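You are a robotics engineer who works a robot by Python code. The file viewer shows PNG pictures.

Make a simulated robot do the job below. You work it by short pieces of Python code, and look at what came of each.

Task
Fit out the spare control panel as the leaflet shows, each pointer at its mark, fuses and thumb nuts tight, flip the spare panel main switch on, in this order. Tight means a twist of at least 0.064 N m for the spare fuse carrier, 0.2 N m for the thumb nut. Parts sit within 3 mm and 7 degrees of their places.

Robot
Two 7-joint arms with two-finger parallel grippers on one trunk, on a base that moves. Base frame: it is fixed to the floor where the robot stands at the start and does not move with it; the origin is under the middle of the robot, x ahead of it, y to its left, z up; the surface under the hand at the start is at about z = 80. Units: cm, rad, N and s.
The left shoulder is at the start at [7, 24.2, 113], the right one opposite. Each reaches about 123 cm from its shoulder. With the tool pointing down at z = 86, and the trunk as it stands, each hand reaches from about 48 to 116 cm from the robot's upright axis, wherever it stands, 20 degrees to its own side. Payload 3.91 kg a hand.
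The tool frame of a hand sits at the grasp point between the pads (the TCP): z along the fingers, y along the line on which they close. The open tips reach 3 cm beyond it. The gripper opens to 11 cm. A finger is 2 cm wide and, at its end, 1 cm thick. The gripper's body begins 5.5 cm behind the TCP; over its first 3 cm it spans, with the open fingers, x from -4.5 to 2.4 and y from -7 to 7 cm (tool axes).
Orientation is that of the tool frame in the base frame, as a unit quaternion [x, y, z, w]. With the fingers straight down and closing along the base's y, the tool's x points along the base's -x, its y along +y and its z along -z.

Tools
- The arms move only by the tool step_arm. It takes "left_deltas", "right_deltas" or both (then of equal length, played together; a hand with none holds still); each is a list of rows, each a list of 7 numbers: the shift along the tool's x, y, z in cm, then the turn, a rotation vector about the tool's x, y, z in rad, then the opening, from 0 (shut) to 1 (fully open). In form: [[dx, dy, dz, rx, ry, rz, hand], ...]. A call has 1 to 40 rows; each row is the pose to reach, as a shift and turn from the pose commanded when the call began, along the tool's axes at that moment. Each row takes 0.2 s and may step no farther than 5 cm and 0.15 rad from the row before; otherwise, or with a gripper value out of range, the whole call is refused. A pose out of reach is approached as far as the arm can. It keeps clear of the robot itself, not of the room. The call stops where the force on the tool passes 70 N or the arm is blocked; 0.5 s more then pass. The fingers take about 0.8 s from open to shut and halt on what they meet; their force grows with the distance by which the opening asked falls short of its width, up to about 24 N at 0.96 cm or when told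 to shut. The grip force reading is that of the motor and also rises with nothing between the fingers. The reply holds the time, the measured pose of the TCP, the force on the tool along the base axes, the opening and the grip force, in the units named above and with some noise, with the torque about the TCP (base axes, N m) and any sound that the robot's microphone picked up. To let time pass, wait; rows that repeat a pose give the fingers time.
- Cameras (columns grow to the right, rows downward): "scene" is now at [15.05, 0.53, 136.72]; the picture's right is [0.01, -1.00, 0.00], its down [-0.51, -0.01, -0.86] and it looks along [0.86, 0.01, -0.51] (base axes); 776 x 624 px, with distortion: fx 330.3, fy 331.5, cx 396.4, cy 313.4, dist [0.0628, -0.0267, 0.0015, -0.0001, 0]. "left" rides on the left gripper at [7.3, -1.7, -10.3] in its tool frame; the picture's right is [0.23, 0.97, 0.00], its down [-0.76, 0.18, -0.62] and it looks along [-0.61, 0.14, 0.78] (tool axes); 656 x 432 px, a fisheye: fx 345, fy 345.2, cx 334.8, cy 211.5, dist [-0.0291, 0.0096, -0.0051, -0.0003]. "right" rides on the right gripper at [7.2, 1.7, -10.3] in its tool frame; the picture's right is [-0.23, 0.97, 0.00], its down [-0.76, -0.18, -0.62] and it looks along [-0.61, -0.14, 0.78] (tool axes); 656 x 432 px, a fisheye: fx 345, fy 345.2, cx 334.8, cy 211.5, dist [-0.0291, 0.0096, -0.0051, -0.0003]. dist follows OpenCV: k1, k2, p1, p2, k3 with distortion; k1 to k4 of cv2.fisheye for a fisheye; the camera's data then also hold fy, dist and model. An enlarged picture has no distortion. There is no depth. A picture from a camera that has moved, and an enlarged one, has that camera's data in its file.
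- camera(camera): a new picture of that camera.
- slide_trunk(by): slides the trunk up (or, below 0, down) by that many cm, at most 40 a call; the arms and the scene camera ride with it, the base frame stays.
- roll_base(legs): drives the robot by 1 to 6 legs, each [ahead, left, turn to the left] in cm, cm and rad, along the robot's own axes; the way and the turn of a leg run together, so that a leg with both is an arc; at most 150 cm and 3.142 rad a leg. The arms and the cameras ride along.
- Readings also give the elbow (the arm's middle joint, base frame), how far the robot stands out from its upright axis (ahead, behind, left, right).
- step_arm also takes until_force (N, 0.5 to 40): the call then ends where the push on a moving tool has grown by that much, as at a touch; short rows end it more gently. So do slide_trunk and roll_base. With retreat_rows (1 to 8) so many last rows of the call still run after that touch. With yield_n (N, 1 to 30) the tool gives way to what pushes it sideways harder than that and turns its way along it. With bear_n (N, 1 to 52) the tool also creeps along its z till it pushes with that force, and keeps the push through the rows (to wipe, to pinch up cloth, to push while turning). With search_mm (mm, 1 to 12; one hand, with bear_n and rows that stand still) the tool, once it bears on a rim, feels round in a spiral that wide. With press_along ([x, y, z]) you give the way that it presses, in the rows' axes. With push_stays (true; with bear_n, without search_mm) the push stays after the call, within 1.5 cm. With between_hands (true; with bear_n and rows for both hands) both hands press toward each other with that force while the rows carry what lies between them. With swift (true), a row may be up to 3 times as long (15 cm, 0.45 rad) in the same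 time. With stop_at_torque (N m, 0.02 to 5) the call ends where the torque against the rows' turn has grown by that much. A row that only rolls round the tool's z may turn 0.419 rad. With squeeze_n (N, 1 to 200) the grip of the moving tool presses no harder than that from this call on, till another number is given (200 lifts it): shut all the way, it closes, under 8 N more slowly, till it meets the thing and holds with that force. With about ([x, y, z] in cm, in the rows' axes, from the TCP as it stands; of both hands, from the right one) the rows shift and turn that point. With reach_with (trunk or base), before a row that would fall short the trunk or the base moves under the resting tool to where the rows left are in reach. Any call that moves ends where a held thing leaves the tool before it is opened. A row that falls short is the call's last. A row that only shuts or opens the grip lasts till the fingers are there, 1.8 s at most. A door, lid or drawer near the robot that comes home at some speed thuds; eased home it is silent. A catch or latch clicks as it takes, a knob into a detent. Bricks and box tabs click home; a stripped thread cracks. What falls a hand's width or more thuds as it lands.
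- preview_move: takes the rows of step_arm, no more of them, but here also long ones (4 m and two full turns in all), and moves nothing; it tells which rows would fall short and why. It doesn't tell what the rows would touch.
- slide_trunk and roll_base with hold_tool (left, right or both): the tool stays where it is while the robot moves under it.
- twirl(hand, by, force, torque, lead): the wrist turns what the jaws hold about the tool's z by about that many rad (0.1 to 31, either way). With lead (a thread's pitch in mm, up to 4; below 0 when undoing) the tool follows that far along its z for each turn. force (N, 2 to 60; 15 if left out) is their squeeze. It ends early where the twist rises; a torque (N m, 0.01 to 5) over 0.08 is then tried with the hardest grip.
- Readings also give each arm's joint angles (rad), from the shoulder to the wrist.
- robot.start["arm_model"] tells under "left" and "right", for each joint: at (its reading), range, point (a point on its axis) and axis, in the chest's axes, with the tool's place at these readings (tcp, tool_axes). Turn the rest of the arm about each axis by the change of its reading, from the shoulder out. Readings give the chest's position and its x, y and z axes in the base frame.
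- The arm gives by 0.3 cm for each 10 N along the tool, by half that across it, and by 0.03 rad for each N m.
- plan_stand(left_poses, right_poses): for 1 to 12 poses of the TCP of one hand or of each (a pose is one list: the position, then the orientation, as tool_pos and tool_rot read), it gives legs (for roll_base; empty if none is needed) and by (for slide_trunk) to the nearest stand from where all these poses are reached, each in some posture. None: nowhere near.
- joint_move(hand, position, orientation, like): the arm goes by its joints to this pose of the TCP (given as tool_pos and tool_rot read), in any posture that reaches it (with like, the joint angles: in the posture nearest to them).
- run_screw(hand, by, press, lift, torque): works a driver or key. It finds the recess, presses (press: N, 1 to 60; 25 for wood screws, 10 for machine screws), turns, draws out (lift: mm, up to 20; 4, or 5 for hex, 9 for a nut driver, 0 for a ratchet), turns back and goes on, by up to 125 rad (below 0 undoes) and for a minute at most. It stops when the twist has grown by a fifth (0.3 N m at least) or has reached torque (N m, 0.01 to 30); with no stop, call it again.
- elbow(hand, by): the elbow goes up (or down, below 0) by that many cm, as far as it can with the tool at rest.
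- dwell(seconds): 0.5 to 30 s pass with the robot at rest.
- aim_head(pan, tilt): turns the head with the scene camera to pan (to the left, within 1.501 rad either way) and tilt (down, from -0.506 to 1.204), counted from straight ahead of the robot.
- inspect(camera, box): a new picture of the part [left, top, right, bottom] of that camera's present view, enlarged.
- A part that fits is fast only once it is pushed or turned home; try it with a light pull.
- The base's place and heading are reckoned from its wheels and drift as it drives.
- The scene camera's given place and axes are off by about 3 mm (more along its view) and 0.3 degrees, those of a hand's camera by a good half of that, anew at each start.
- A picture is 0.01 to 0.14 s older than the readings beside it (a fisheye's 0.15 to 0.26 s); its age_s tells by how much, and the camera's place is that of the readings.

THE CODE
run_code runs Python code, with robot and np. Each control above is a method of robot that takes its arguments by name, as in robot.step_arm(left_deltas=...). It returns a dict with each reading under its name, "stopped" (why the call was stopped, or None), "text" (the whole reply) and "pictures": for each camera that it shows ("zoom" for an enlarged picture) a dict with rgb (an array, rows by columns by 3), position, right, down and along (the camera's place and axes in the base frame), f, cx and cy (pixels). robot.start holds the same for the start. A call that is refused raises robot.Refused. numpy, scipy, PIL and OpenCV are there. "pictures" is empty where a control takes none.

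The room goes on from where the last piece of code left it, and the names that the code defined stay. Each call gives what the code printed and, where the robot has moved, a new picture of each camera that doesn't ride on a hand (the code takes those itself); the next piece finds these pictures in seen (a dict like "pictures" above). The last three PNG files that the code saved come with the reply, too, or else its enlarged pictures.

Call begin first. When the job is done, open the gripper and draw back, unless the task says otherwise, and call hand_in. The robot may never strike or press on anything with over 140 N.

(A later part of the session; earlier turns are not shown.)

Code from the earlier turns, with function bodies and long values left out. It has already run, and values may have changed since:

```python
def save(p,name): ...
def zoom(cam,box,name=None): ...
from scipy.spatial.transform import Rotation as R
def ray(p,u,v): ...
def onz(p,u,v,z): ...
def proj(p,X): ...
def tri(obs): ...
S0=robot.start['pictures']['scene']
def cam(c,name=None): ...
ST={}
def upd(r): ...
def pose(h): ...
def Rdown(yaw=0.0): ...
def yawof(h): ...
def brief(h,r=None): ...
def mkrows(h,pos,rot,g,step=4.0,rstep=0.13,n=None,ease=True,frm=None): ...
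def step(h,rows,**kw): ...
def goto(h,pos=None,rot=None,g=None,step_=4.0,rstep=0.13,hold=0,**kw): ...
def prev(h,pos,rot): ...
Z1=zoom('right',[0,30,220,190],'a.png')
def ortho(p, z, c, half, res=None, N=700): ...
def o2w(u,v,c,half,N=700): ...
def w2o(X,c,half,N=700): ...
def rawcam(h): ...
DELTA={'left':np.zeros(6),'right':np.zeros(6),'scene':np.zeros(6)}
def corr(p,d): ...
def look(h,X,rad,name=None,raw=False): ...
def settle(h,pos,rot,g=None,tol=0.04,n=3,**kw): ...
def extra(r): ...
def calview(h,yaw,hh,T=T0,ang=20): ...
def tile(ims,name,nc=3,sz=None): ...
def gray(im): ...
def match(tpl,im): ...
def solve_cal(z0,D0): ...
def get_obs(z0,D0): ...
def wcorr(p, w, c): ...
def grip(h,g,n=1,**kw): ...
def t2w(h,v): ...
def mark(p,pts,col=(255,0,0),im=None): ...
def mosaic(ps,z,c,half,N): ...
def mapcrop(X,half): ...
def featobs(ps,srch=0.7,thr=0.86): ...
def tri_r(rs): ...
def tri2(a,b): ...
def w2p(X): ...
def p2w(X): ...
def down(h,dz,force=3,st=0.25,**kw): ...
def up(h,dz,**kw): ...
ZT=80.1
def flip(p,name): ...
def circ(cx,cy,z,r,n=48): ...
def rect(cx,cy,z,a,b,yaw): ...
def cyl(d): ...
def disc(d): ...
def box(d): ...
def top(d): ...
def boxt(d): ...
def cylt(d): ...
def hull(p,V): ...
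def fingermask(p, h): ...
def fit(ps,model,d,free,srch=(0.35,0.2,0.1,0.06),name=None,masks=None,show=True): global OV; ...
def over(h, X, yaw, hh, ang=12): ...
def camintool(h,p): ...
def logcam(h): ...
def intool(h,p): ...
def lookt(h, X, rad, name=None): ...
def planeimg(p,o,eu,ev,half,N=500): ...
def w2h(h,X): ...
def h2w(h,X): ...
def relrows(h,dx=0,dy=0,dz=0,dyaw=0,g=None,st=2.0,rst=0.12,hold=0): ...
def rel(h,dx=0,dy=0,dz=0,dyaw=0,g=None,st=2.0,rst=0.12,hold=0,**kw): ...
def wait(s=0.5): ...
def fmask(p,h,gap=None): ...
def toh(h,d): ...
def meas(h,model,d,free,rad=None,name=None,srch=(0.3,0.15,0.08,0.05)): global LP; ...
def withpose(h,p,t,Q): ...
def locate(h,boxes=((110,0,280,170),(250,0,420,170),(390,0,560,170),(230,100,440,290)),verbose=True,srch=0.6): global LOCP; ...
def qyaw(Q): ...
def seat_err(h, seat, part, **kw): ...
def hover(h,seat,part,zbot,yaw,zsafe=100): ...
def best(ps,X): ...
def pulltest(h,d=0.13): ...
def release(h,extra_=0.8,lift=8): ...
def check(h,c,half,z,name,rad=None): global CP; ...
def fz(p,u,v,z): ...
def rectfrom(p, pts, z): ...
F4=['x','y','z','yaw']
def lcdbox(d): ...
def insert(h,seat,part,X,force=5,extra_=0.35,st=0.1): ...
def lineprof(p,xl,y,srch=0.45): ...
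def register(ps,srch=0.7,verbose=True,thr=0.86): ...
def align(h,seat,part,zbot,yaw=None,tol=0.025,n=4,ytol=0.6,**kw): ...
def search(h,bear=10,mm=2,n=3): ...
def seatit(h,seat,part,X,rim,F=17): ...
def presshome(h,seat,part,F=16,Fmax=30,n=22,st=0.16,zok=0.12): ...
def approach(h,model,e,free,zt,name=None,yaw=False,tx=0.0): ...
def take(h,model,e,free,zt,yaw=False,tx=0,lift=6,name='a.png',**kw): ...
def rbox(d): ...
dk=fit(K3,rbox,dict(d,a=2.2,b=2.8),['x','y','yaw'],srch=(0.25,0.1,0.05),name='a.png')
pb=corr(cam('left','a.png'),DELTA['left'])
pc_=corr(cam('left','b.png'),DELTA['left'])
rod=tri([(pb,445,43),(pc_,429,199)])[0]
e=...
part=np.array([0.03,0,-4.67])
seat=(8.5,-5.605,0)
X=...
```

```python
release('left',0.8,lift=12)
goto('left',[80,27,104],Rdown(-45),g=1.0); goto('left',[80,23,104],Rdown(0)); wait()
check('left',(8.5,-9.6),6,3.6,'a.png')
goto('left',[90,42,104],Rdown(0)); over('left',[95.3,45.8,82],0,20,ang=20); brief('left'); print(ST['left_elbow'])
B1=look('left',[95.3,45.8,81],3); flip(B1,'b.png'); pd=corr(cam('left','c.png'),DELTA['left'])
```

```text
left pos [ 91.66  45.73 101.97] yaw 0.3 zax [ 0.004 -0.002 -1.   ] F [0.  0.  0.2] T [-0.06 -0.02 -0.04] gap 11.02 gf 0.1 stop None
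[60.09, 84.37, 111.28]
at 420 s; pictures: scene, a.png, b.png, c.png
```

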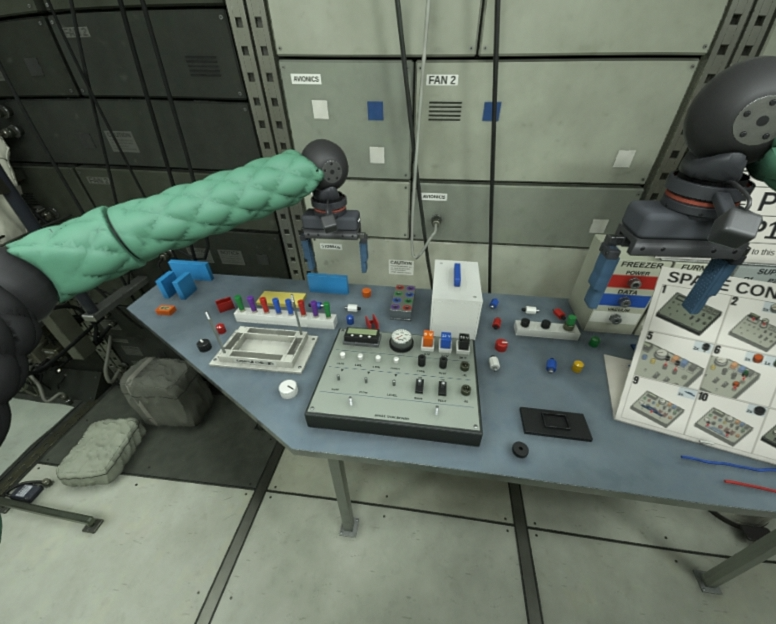

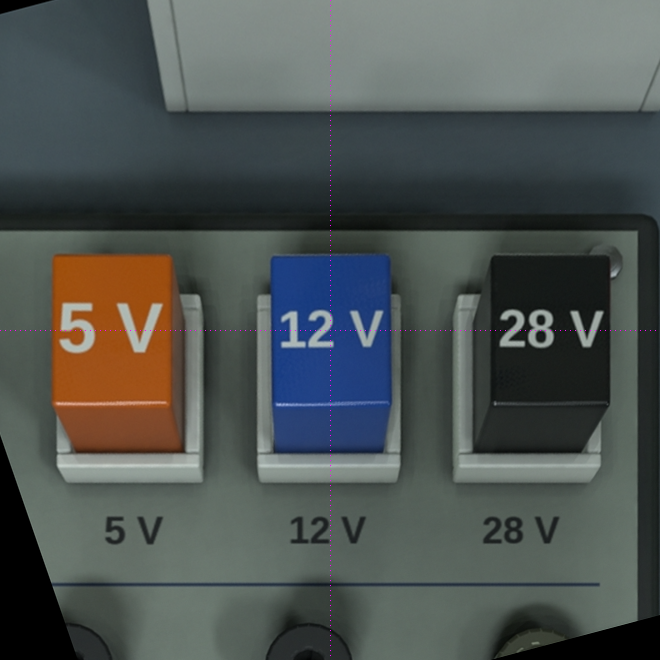

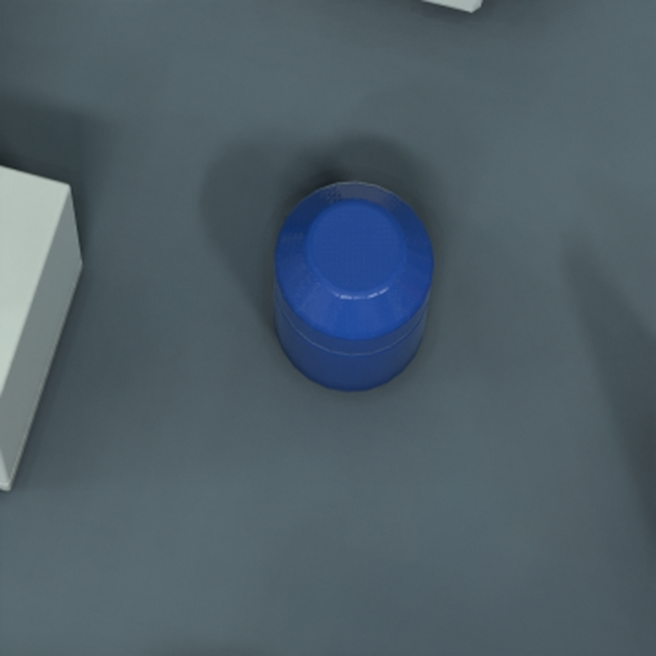

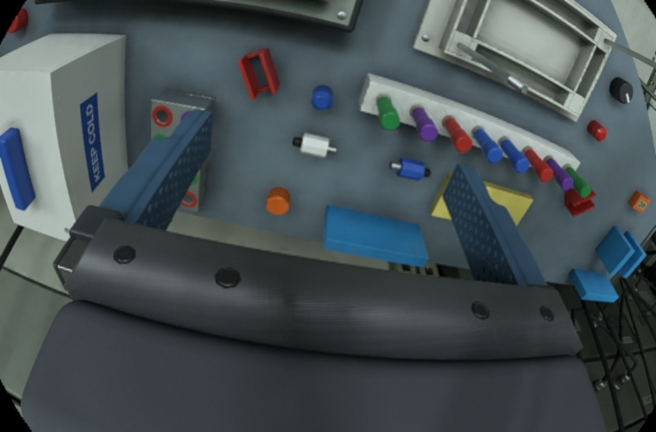

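```python
print('purple plug top',tri([(pb,226,129),(pd,429,132)]),'rodR top',tri([(pb,226,91),(pd,526,90)]))
def lens(d): return [np.vstack([circ(d['x'],d['y'],d['z'],d['r']),circ(d['x'],d['y'],d['z']+d['h']-d['c'],d['r']),circ(d['x'],d['y'],d['z']+d['h'],d['r2'])])]
c=fz(B1,355,245,82.4)
dl=fit(B1,lens,dict(x=c[0],y=c[1],z=ZT,r=1.0,h=2.3,c=0.4,r2=0.6),['x','y','r','h'],srch=(0.25,0.1,0.05),name='a.png')
goto('left',[dl['x'],dl['y'],100],Rdown(-45),g=3.2/11); goto('left',[dl['x'],dl['y'],88.5],Rdown(-45),until_force=8); wait(); brief('left')
e=meas('left',lens,toh('left',dl),['x','y','r','h'],name='b.png',rad=2.2); print(toh('left',dl)); cam('left','c.png')
```

```text
purple plug top (array([94.042, 54.302, 87.329]), [0.06053651015990345, 0.06053651015990979]) rodR top (array([86.635, 55.868, 95.097]), [0.03720753964296714, 0.03720753964296724])
fit {'x': 95.699, 'y': 45.546, 'z': 80.1, 'r': 0.995, 'h': 2.408, 'c': 0.4, 'r2': 0.6} n 120 med 0.003 inl 1.00
left pos [95.77 45.63 88.48] yaw -45.0 zax [-0.     0.004 -1.   ] F [0.2 0.7 0.5] T [-0.02 -0.02  0.04] gap 3.17 gf 0.2 stop None
fit {'x': -0.031, 'y': -0.098, 'z': np.float64(-8.38), 'r': 0.999, 'h': 2.355, 'c': 0.4, 'r2': 0.6} n 120 med 0.003 inl 0.99
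{'x': np.float64(0.03691376925223467), 'y': np.float64(-0.13408798783842998), 'z': np.float64(-8.379566353133129), 'r': 0.9950392187453987, 'h': 2.4081369623510938, 'c': 0.4, 'r2': 0.6}
at 427 s; pictures: scene, a.png, b.png, c.png
```

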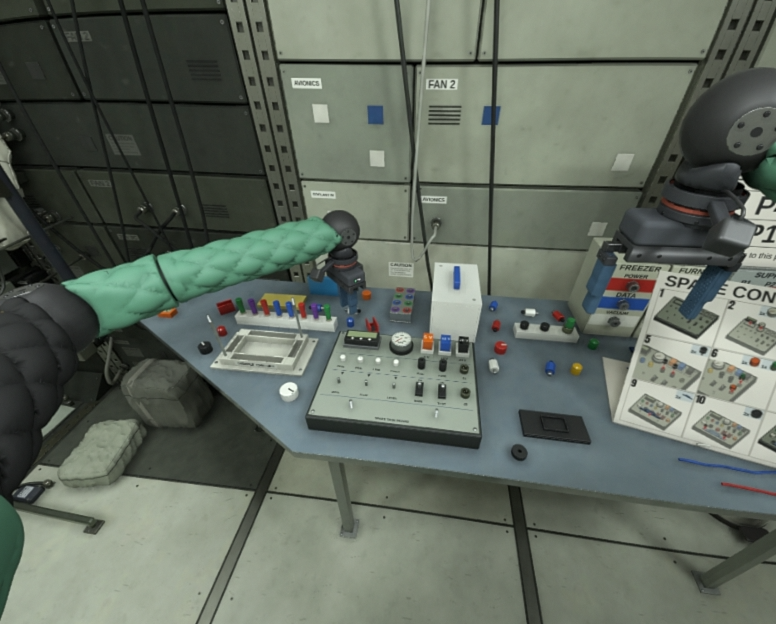

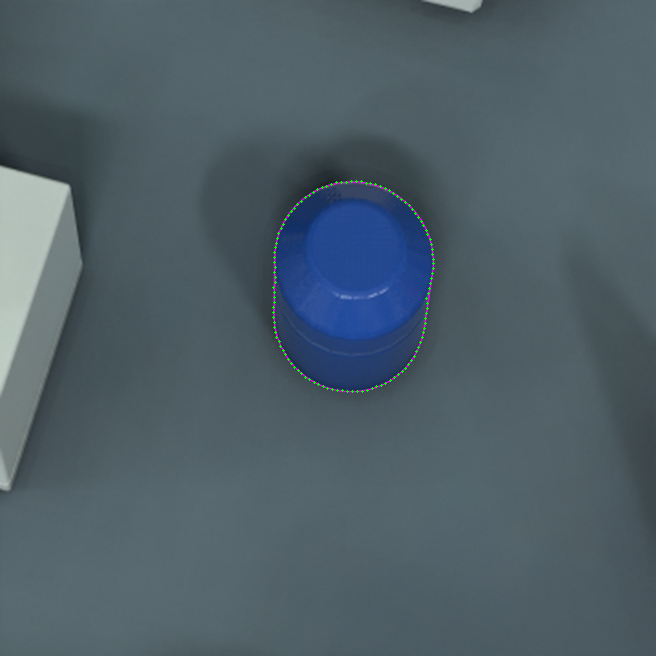

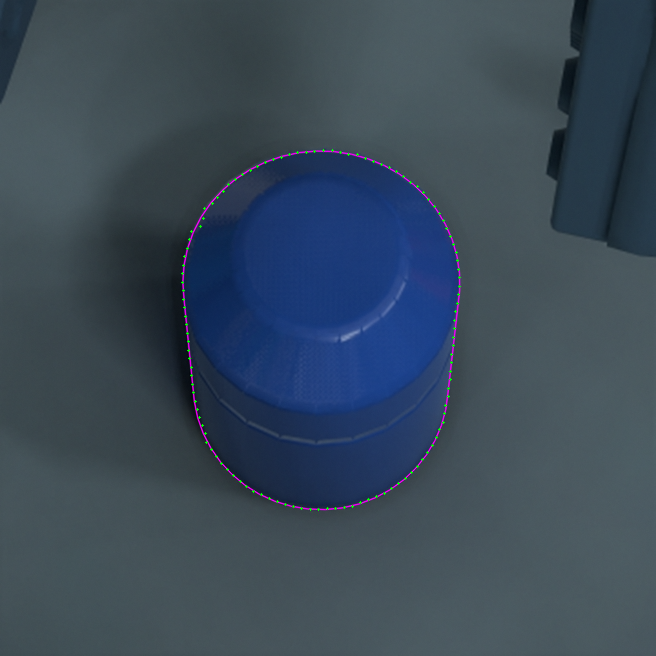

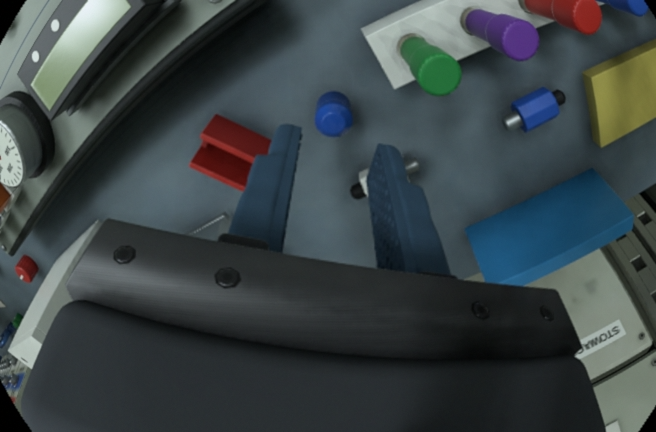

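```python
LENS=dict(r=1.0,h=2.38,c=0.4,r2=0.6); e.update(LENS); FX=['x','y','z']
e=take('left',lens,e,FX,-3.4,lift=8)
part=np.array([e['x'],0,e['z']]); seat=(2.602,5.006,0)
goto('left',[94,44,103],Rdown(-45))
hover('left',seat,part,3.5,0,zsafe=102); print(ST['left_elbow'])
X=align('left',seat,part,1.6,tol=0.04)
cam('left','c.png'); p=lookt('left',[-1,0,-4],3); flip(p,'b.png')
```

```text
fit {'x': -0.116, 'y': 0.03, 'z': -3.397, 'r': 1.0, 'h': 2.38, 'c': 0.4, 'r2': 0.6} n 120 med 0.004 inl 0.98
fit {'x': -0.027, 'y': -0.02, 'z': -3.452, 'r': 1.0, 'h': 2.38, 'c': 0.4, 'r2': 0.6} n 120 med 0.004 inl 0.97
left pos [95.64 45.48 83.61] yaw -45.2 zax [ 0.    -0.004 -1.   ] F [-0.5  1.   0.5] T [0.01 0.01 0.01] gap 3.17 gf 0.1 stop None
left pos [95.68 45.5  83.6 ] yaw -45.2 zax [-0.002 -0.004 -1.   ] F [0.2 1.1 0.2] T [-0.01  0.   -0.01] gap 1.87 gf 23.5 stop None
fit {'x': -0.052, 'y': 0.024, 'z': -3.452, 'r': 1.0, 'h': 2.38, 'c': 0.4, 'r2': 0.6} n 56 med 0.004 inl 0.98
left pos [95.64 45.54 91.46] yaw -45.0 zax [-0.001 -0.002 -1.   ] F [ 0.7  0.3 -0.2] T [-0.01  0.01 -0.01] gap 1.87 gf 23.8 stop None
fit {'x': -0.028, 'y': 0.029, 'z': -3.512, 'r': 1.0, 'h': 2.38, 'c': 0.4, 'r2': 0.6} n 56 med 0.006 inl 0.98
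fit {'x': -0.065, 'y': 0.014, 'z': -3.452, 'r': 1.0, 'h': 2.38, 'c': 0.4, 'r2': 0.6} n 56 med 0.005 inl 0.98
left pos [78.36 35.4  91.37] yaw -1.6 zax [ 0.002 -0.002 -1.   ] F [ 0.4 -0.6 -0.5] T [-0.03  0.    0.05] gap 1.87 gf 23.7 stop None
[60.54, 82.45, 105.77]
reg ['12V', '5V', 'FAIL', 'FUSE1', 'LINK', 'MODE', 'ON1', 'PASS', 'POWER', 't1', 't2', 't3'] 0 lamps 33 line pts; w [-0.131 -0.078  0.075] [0.0004, 0.0004, 0.0009] med res 0.21
part at [2.675 5.029 3.441] hand yaw on panel 0.29 tilt [-0.002  0.002] map-reading [-0.016 -0.118  0.223]
part at [2.541 5.067 1.565] hand yaw on panel 0.28 tilt [-0.001  0.002] map-reading [ 0.063 -0.025  0.007]
part at [2.555 4.992 1.61 ] hand yaw on panel 0.28 tilt [-0.001  0.002] map-reading [ 0.125 -0.031  0.032]
part at [2.64  5.026 1.65 ] hand yaw on panel 0.28 tilt [-0.001  0.002] map-reading [0.09  0.01  0.033]
part at [2.641 5.025 1.649] hand yaw on panel 0.28 tilt [-0.001  0.002] map-reading [0.091 0.009 0.031]
at 445 s; pictures: scene, a.png, c.png, b.png
```

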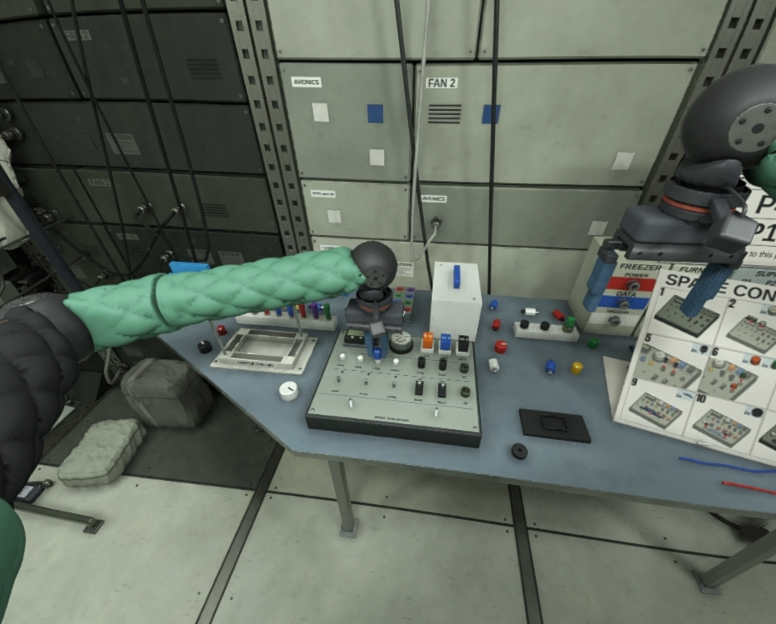

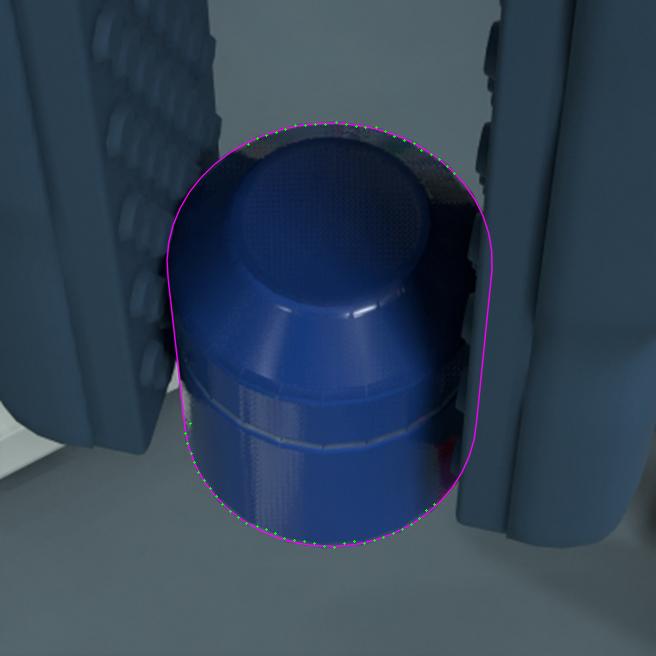

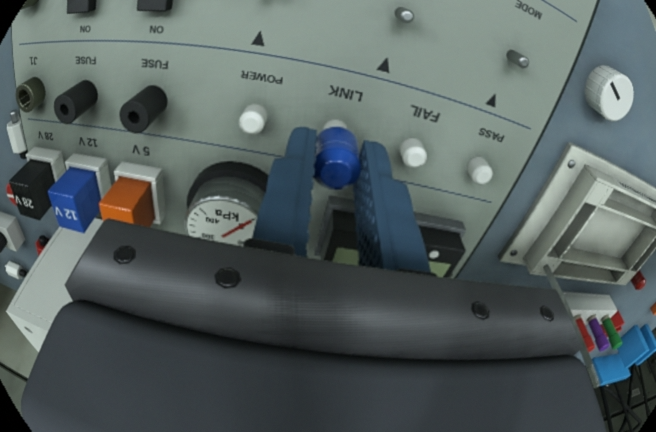

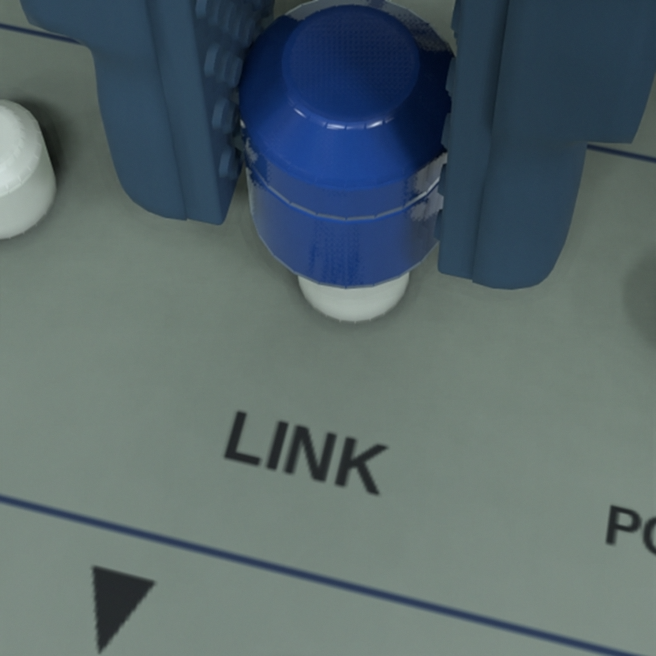

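```python
X=seatit('left',seat,part,X,1.0,F=13)
e2=meas('left',lens,e,FX,name='a.png')
if X is not None and X[2]<0.12:
    release('left',0.6,lift=14)
    r=upd(robot.slide_trunk(by=8)); print(ST['left_elbow'],ST['chest position']); brief('left')
    goto('left',[80,60,108],Rdown(0)); over('left',[88.8,77.8,82],0,22,ang=20); brief('left'); print(ST['left_elbow'],ST['chest position'])
    B1=look('left',[88.8,77.8,81],3); flip(B1,'b.png'); pd=corr(cam('left','c.png'),DELTA['left'])
```

```text
>> ['heard: snap', "stopped in row 20 (left hand): the force on the tool changed by as much as was asked; the commanded pose now lies on the row's line, as far along as the tool got"]
left pos [78.19 35.22 88.09] yaw -1.4 zax [ 0.004 -0.004 -1.   ] F [ 0.3 -0.3  2.2] T [-0.07 -0.04  0.07] gap 1.87 gf 24.2 stop stopped in row 20 (left hand): the force on the tool changed by as much as was asked; the commanded pose now lies on the row's line, as far along as the tool got
part at [2.63  4.991 0.018] hand yaw on panel 0.38 tilt [-0.001  0.003] map-reading [0.109 0.031 0.081]
  F [0.58, -0.17, 4.08] part [2.631 4.992 0.017]
  F [0.32, 0.08, 9.15] part [2.633 4.994 0.015]
  F [-0.7, -0.06, 11.47] part [2.632 4.995 0.016]
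  F [-0.73, 0.78, 16.37] part [2.635 4.995 0.015]
  unloaded [-0.03, -0.99, -1.3]
fit {'x': 0.203, 'y': 0.106, 'z': -4.025, 'r': 1.0, 'h': 2.38, 'c': 0.4, 'r2': 0.6} n 59 med 0.010 inl 0.93
[62.05, 82.11, 118.5] [13.04, 24.84, 124.29]
left pos [ 78.23  35.14 109.97] yaw -1.4 zax [ 0.002 -0.002 -1.   ] F [ 0.4 -0.8  0. ] T [ 0.   -0.05  0.01] gap 2.54 gf 0.0 stop None
left pos [ 84.4   77.78 104.11] yaw 0.0 zax [-0.004  0.    -1.   ] F [ 0.   0.1 -0.2] T [-0.01  0.01  0.01] gap 2.54 gf 0.0 stop None
[38.63, 99.66, 120.12] [12.98, 25.1, 125.24]
at 467 s; pictures: scene, a.png, b.png, c.png
```

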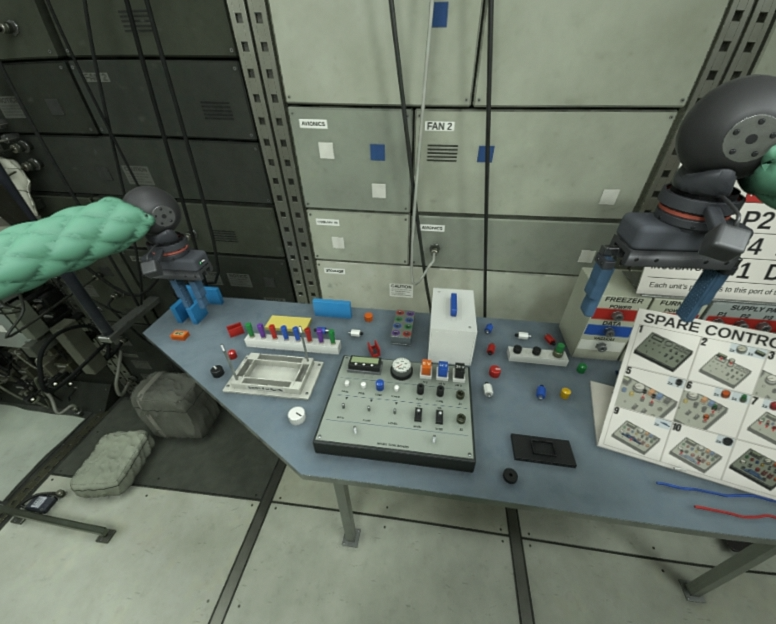

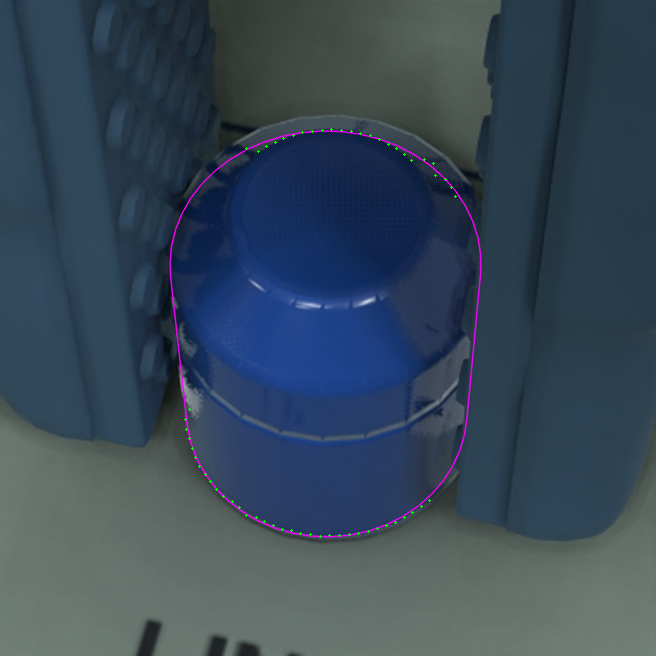

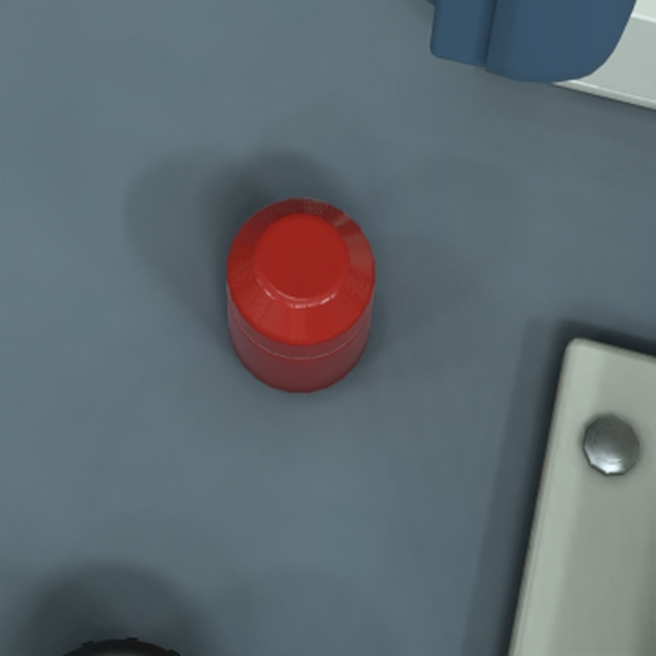

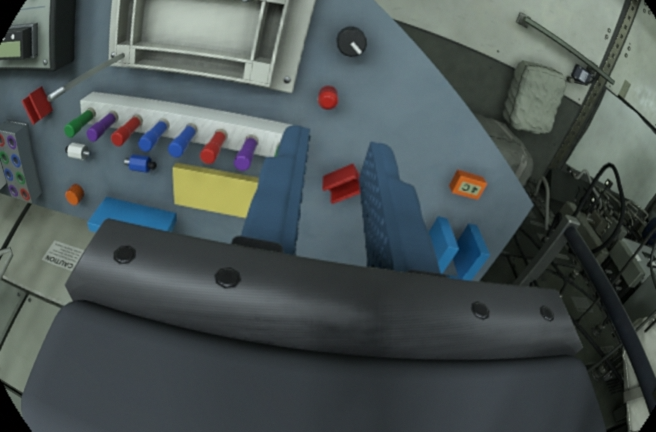

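```python
c=fz(B1,302,256,82.48)
dl=fit(B1,lens,dict(x=c[0],y=c[1],z=ZT,**LENS),['x','y'],srch=(0.25,0.1,0.05))
goto('left',[dl['x'],dl['y'],102],Rdown(-20),g=3.2/11); goto('left',[dl['x'],dl['y'],88.5],Rdown(-20),until_force=8); wait(); brief('left')
e=meas('left',lens,toh('left',dl),['x','y'],rad=2.2); print(toh('left',dl))
assert np.hypot(e['x'],e['y'])<0.5
e=take('left',lens,e,['x','y'],-3.4,lift=8)
part=np.array([e['x'],0,e['z']]); seat=(2.6,9.01,0)
rel('left',dz=13); goto('left',[80,42,104.5],Rdown(0))
hover('left',seat,part,3.5,0,zsafe=102); print(ST['left_elbow'])
X=align('left',seat,part,1.6,tol=0.05)
p=lookt('left',[-1,0,-4],3); flip(p,'b.png')
```

```text
fit {'x': 89.0, 'y': 78.168, 'z': 80.1, 'r': 1.0, 'h': 2.38, 'c': 0.4, 'r2': 0.6} n 120 med 0.008 inl 0.99
left pos [88.98 78.17 88.42] yaw -20.0 zax [ 0.001 -0.004 -1.   ] F [0.2 0.2 0.2] T [ 0.   -0.01  0.  ] gap 3.21 gf 0.1 stop None
fit {'x': 0.005, 'y': -0.001, 'z': np.float64(-8.32), 'r': 1.0, 'h': 2.38, 'c': 0.4, 'r2': 0.6} n 120 med 0.007 inl 0.99
{'x': np.float64(-0.002455124007863683), 'y': np.float64(0.034710728150829935), 'z': np.float64(-8.319951997513119), 'r': 1.0, 'h': 2.38, 'c': 0.4, 'r2': 0.6}
fit {'x': 0.036, 'y': 0.066, 'z': np.float64(-3.455), 'r': 1.0, 'h': 2.38, 'c': 0.4, 'r2': 0.6} n 120 med 0.005 inl 1.00
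fit {'x': -0.028, 'y': -0.021, 'z': np.float64(-3.455), 'r': 1.0, 'h': 2.38, 'c': 0.4, 'r2': 0.6} n 120 med 0.004 inl 1.00
left pos [89.08 78.09 83.48] yaw -20.0 zax [ 0.001 -0.004 -1.   ] F [-0.1 -0.9  0.2] T [ 0.02 -0.02 -0.02] gap 3.21 gf 0.1 stop None
left pos [89.08 78.14 83.47] yaw -20.0 zax [ 0.001 -0.006 -1.   ] F [-0.2 -1.   0. ] T [0.   0.   0.02] gap 1.9 gf 24.3 stop None
fit {'x': 0.041, 'y': 0.042, 'z': np.float64(-3.455), 'r': 1.0, 'h': 2.38, 'c': 0.4, 'r2': 0.6} n 55 med 0.008 inl 1.00
left pos [88.98 78.29 91.68] yaw -20.0 zax [ 0.001 -0.006 -1.   ] F [ 0.2  0.3 -0.7] T [-0.03  0.06  0.02] gap 1.9 gf 24.1 stop None
fit {'x': -0.036, 'y': 0.008, 'z': -3.348, 'r': 1.0, 'h': 2.38, 'c': 0.4, 'r2': 0.6} n 57 med 0.003 inl 1.00
fit {'x': 0.021, 'y': 0.029, 'z': np.float64(-3.455), 'r': 1.0, 'h': 2.38, 'c': 0.4, 'r2': 0.6} n 56 med 0.009 inl 1.00
left pos [78.13 39.25 91.44] yaw -2.3 zax [-0.004  0.006 -1.   ] F [-0.7 -0.1  0. ] T [-0.02  0.01  0.  ] gap 1.9 gf 24.0 stop None
[56.78, 84.9, 109.74]
reg ['5V', 'FAIL', 'FUSE1', 'LINK', 'PASS', 'POWER', 't1', 't2', 't3'] 0 lamps 28 line pts; w [-0.035  0.092  0.004] [-0.0004, -0.0017, 0.0014] med res 0.17
part at [2.503 9.066 3.451] hand yaw on panel -0.37 tilt [ 0.002 -0.006] map-reading [0.1   0.049 0.165]
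part at [2.614 9.013 1.567] hand yaw on panel -0.37 tilt [ 0.002 -0.005] map-reading [ 0.08   0.084 -0.128]
at 492 s; pictures: scene, a.png, b.png
```

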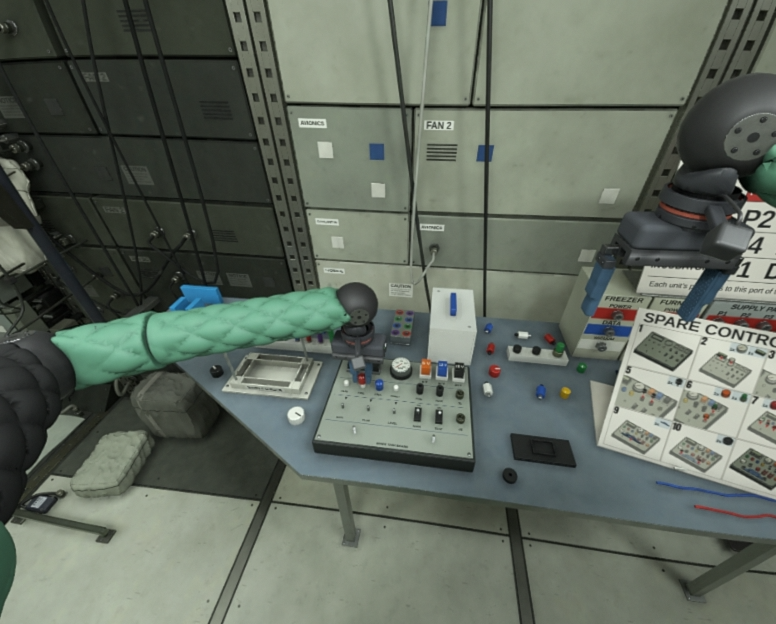

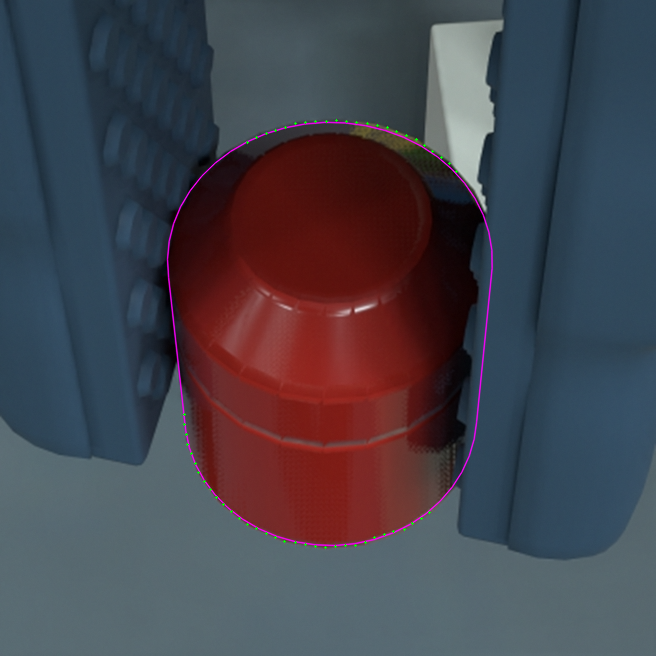

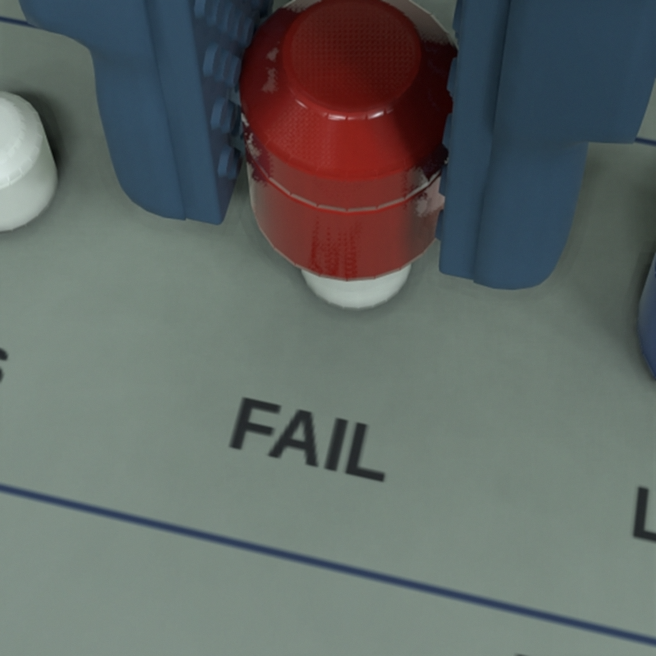

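```python
X=seatit('left',seat,part,X,1.0,F=11)
p=lookt('left',[-1,0,-3],3); flip(p,'a.png')
if X is not None and X[2]<0.12:
    release('left',0.6,lift=20)
    goto('left',[68,66,112],Rdown(0)); brief('left')
    goto('right',[78,-4,112],Rdown(0),g=1.0); wait(); brief('right'); print(ST['right_elbow'],ST['chest position'])
    pr=corr(cam('right','b.png'),DELTA['right'])
    Y1=look('right',[84,-9.6,81],3); flip(Y1,'c.png')
```

```text
>> ['heard: snap', "stopped in row 20 (left hand): the force on the tool changed by as much as was asked; the commanded pose now lies on the row's line, as far along as the tool got"]
left pos [78.33 39.14 87.97] yaw -2.4 zax [-0.    -0.002 -1.   ] F [ 0.3 -2.4 -1.1] T [-0.12 -0.06 -0.02] gap 1.9 gf 24.0 stop stopped in row 20 (left hand): the force on the tool changed by as much as was asked; the commanded pose now lies on the row's line, as far along as the tool got
part at [ 2.674  8.996 -0.082] hand yaw on panel -0.47 tilt [0.001 0.001] map-reading [0.063 0.106 0.103]
  F [0.22, -1.0, 4.3] part [ 2.673  8.997 -0.081]
  F [-0.82, 0.12, 8.92] part [ 2.673  8.998 -0.086]
  F [-0.9, 0.55, 11.04] part [ 2.673  8.999 -0.088]
  unloaded [-0.02, -0.94, 1.36]
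left pos [ 67.85  65.9  111.89] yaw 0.0 zax [ 0.004 -0.002 -1.   ] F [-0.4  0.6 -0.4] T [-0.03 -0.01 -0.03] gap 2.52 gf 0.0 stop None
right pos [ 78.02  -4.09 111.94] yaw -0.0 zax [-0.002 -0.002 -1.   ] F [-0.1 -0.8  0.2] T [-0.01  0.04  0.01] gap 10.96 gf 0.1 stop None
[48.75, -43.88, 120.85] [12.93, 25.02, 124.83]
at 512 s; pictures: scene, a.png, b.png, c.png
```

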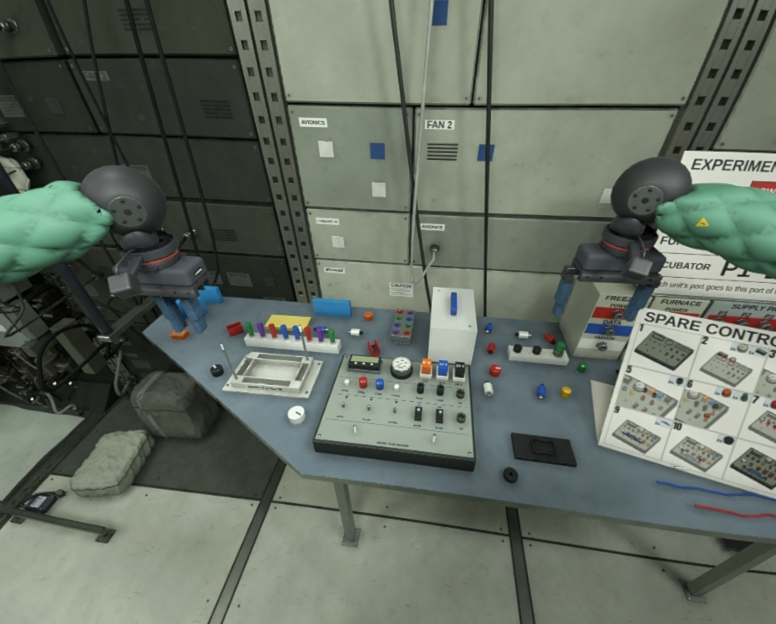

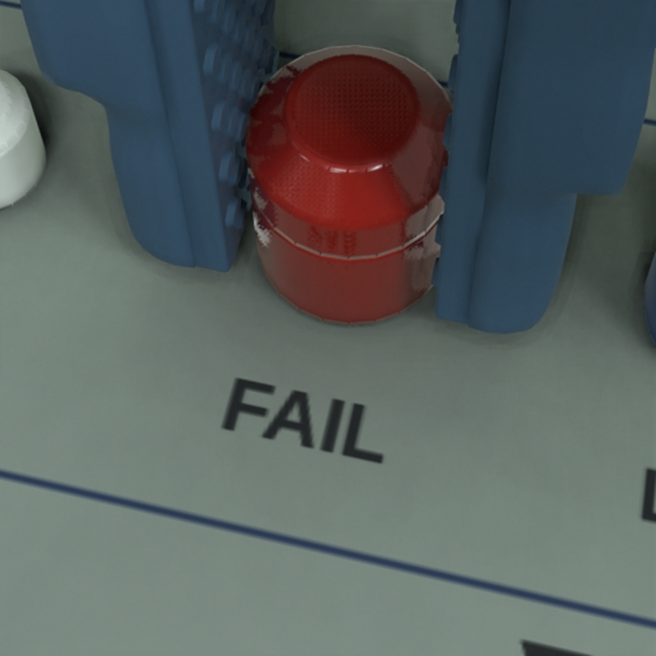

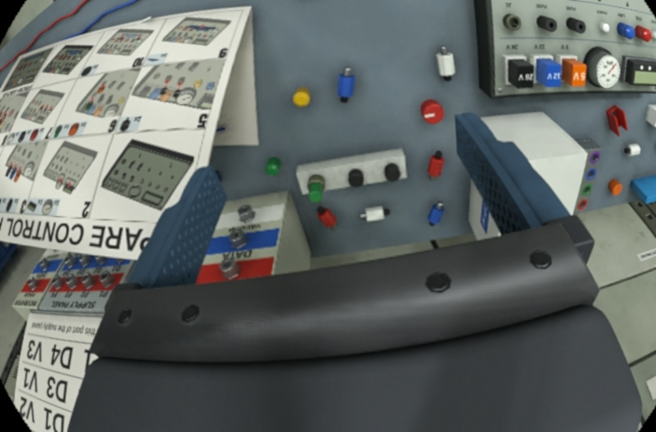

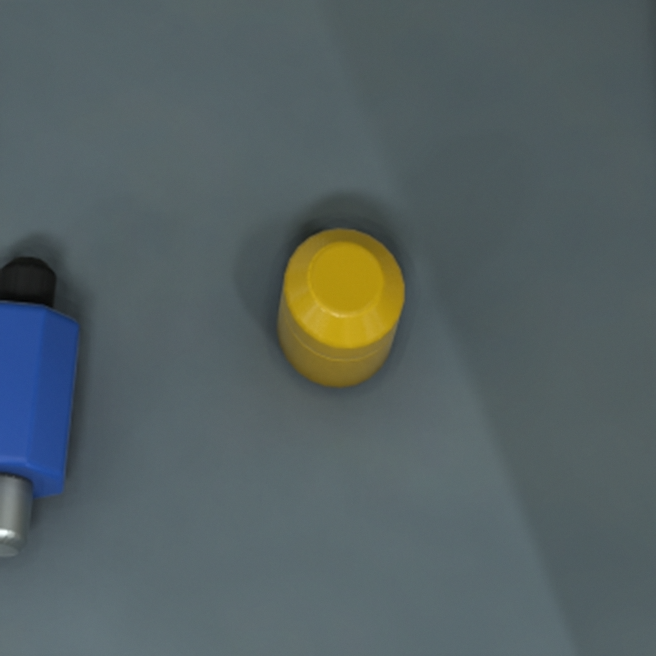

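```python
s=seen['scene']
zoom('scene',[540,240,700,400],'a.png')
print('leaf TL',tri([(pr,137,260),(s,637,310),(S0,477,270)]))
print('leaf BL',tri([(pr,251,7),(s,597,444),(S0,458,399)]))
print('leaf BR',onz(S0,678,445,80.2))
print('prop back corner',onz(pr,258,145,80.2))
print('freezer front-left bottom',onz(pr,288,190,80.1))
goto('right',[84,-2,116],Rdown(-45)); wait(); pr2=corr(cam('right','b.png'),DELTA['right'])
```

```text
leaf TL (array([ 81.525, -15.84 , 108.996]), [1.7350772874298164, 1.5474966582094354, 0.7817722107596404])
leaf BL (array([ 71.121, -12.943,  80.637]), [0.17010449080633716, 0.11732410425227345, 0.15718551280730123])
leaf BR [ 60.52  -54.593  80.2  ]
prop back corner [ 89.587 -17.97   80.2  ]
freezer front-left bottom [ 98.003 -16.163  80.1  ]
at 514 s; pictures: scene, a.png, b.png
```

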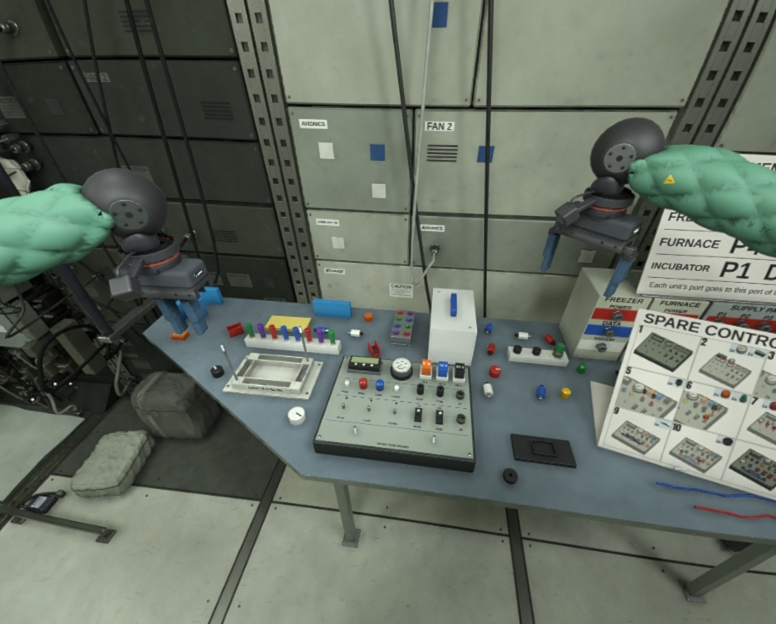

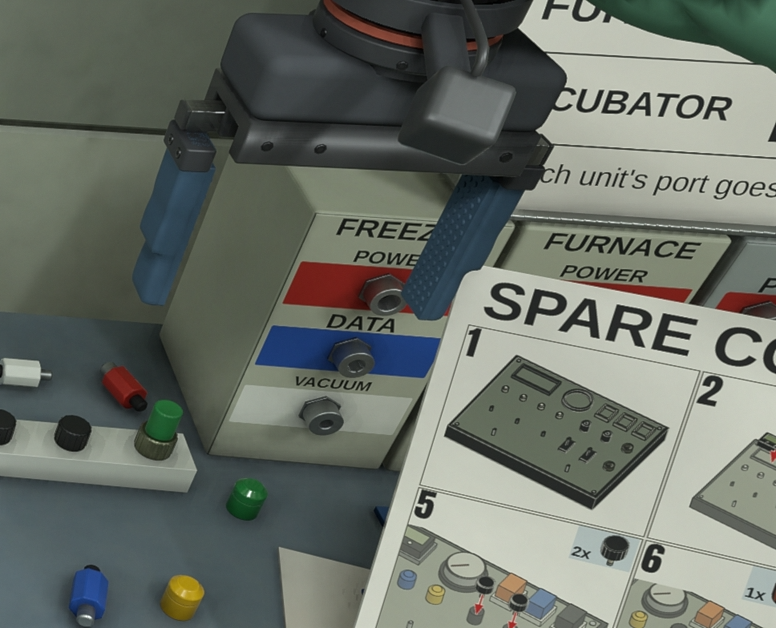

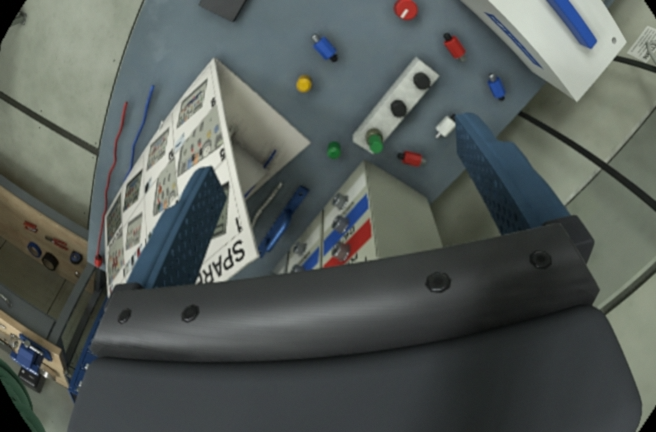

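```python
s=seen['scene']
TL=tri([(pr2,260,256),(s,637,310),(S0,477,270)]); print('leaf TL',TL)
print(tri([(pr2,260,256),(Z1,378,528)]))
Zs=zoom('scene',[540,240,700,400],'a.png')
b0=onz(pr2,364,161,80.1); print('freezer FL bottom',b0,'back',onz(pr2,430,203,80.1))
print('sockets',tri([(pr2,339,201),(pr,247,213)]),tri([(pr2,340,251),(pr,230,268)]))
print('green',onz(pr2,335,152,82.3),'plug',tri([(pr2,377,146),(pr,316,194)]))
print(ST['right_elbow'],ST['right_joint angles'])
```

```text
leaf TL (array([ 85.67 , -17.055, 106.359]), [0.049305079521391404, 0.028365334586541766, 0.02140854511853981])
(array([ 85.417, -15.811, 107.311]), [0.12645966200208614, 0.12645966200208694])
freezer FL bottom [ 98.099 -16.338  80.1  ] back [112.593 -16.922  80.1  ]
sockets (array([ 96.391, -20.993,  86.326]), [0.07225754980567316, 0.07225754980565863]) (array([ 96.593, -21.202,  96.302]), [0.04813830752619876, 0.048138307526187134])
green [ 92.795 -16.362  82.3  ] plug (array([ 96.216, -11.089,  85.241]), [0.051786219335964626, 0.05178621933594685])
[53.69, -40.57, 122.03] [1.459, 0.932, -1.225, 1.944, -1.546, 1.831, -1.354]
at 514 s; pictures: a.png
```

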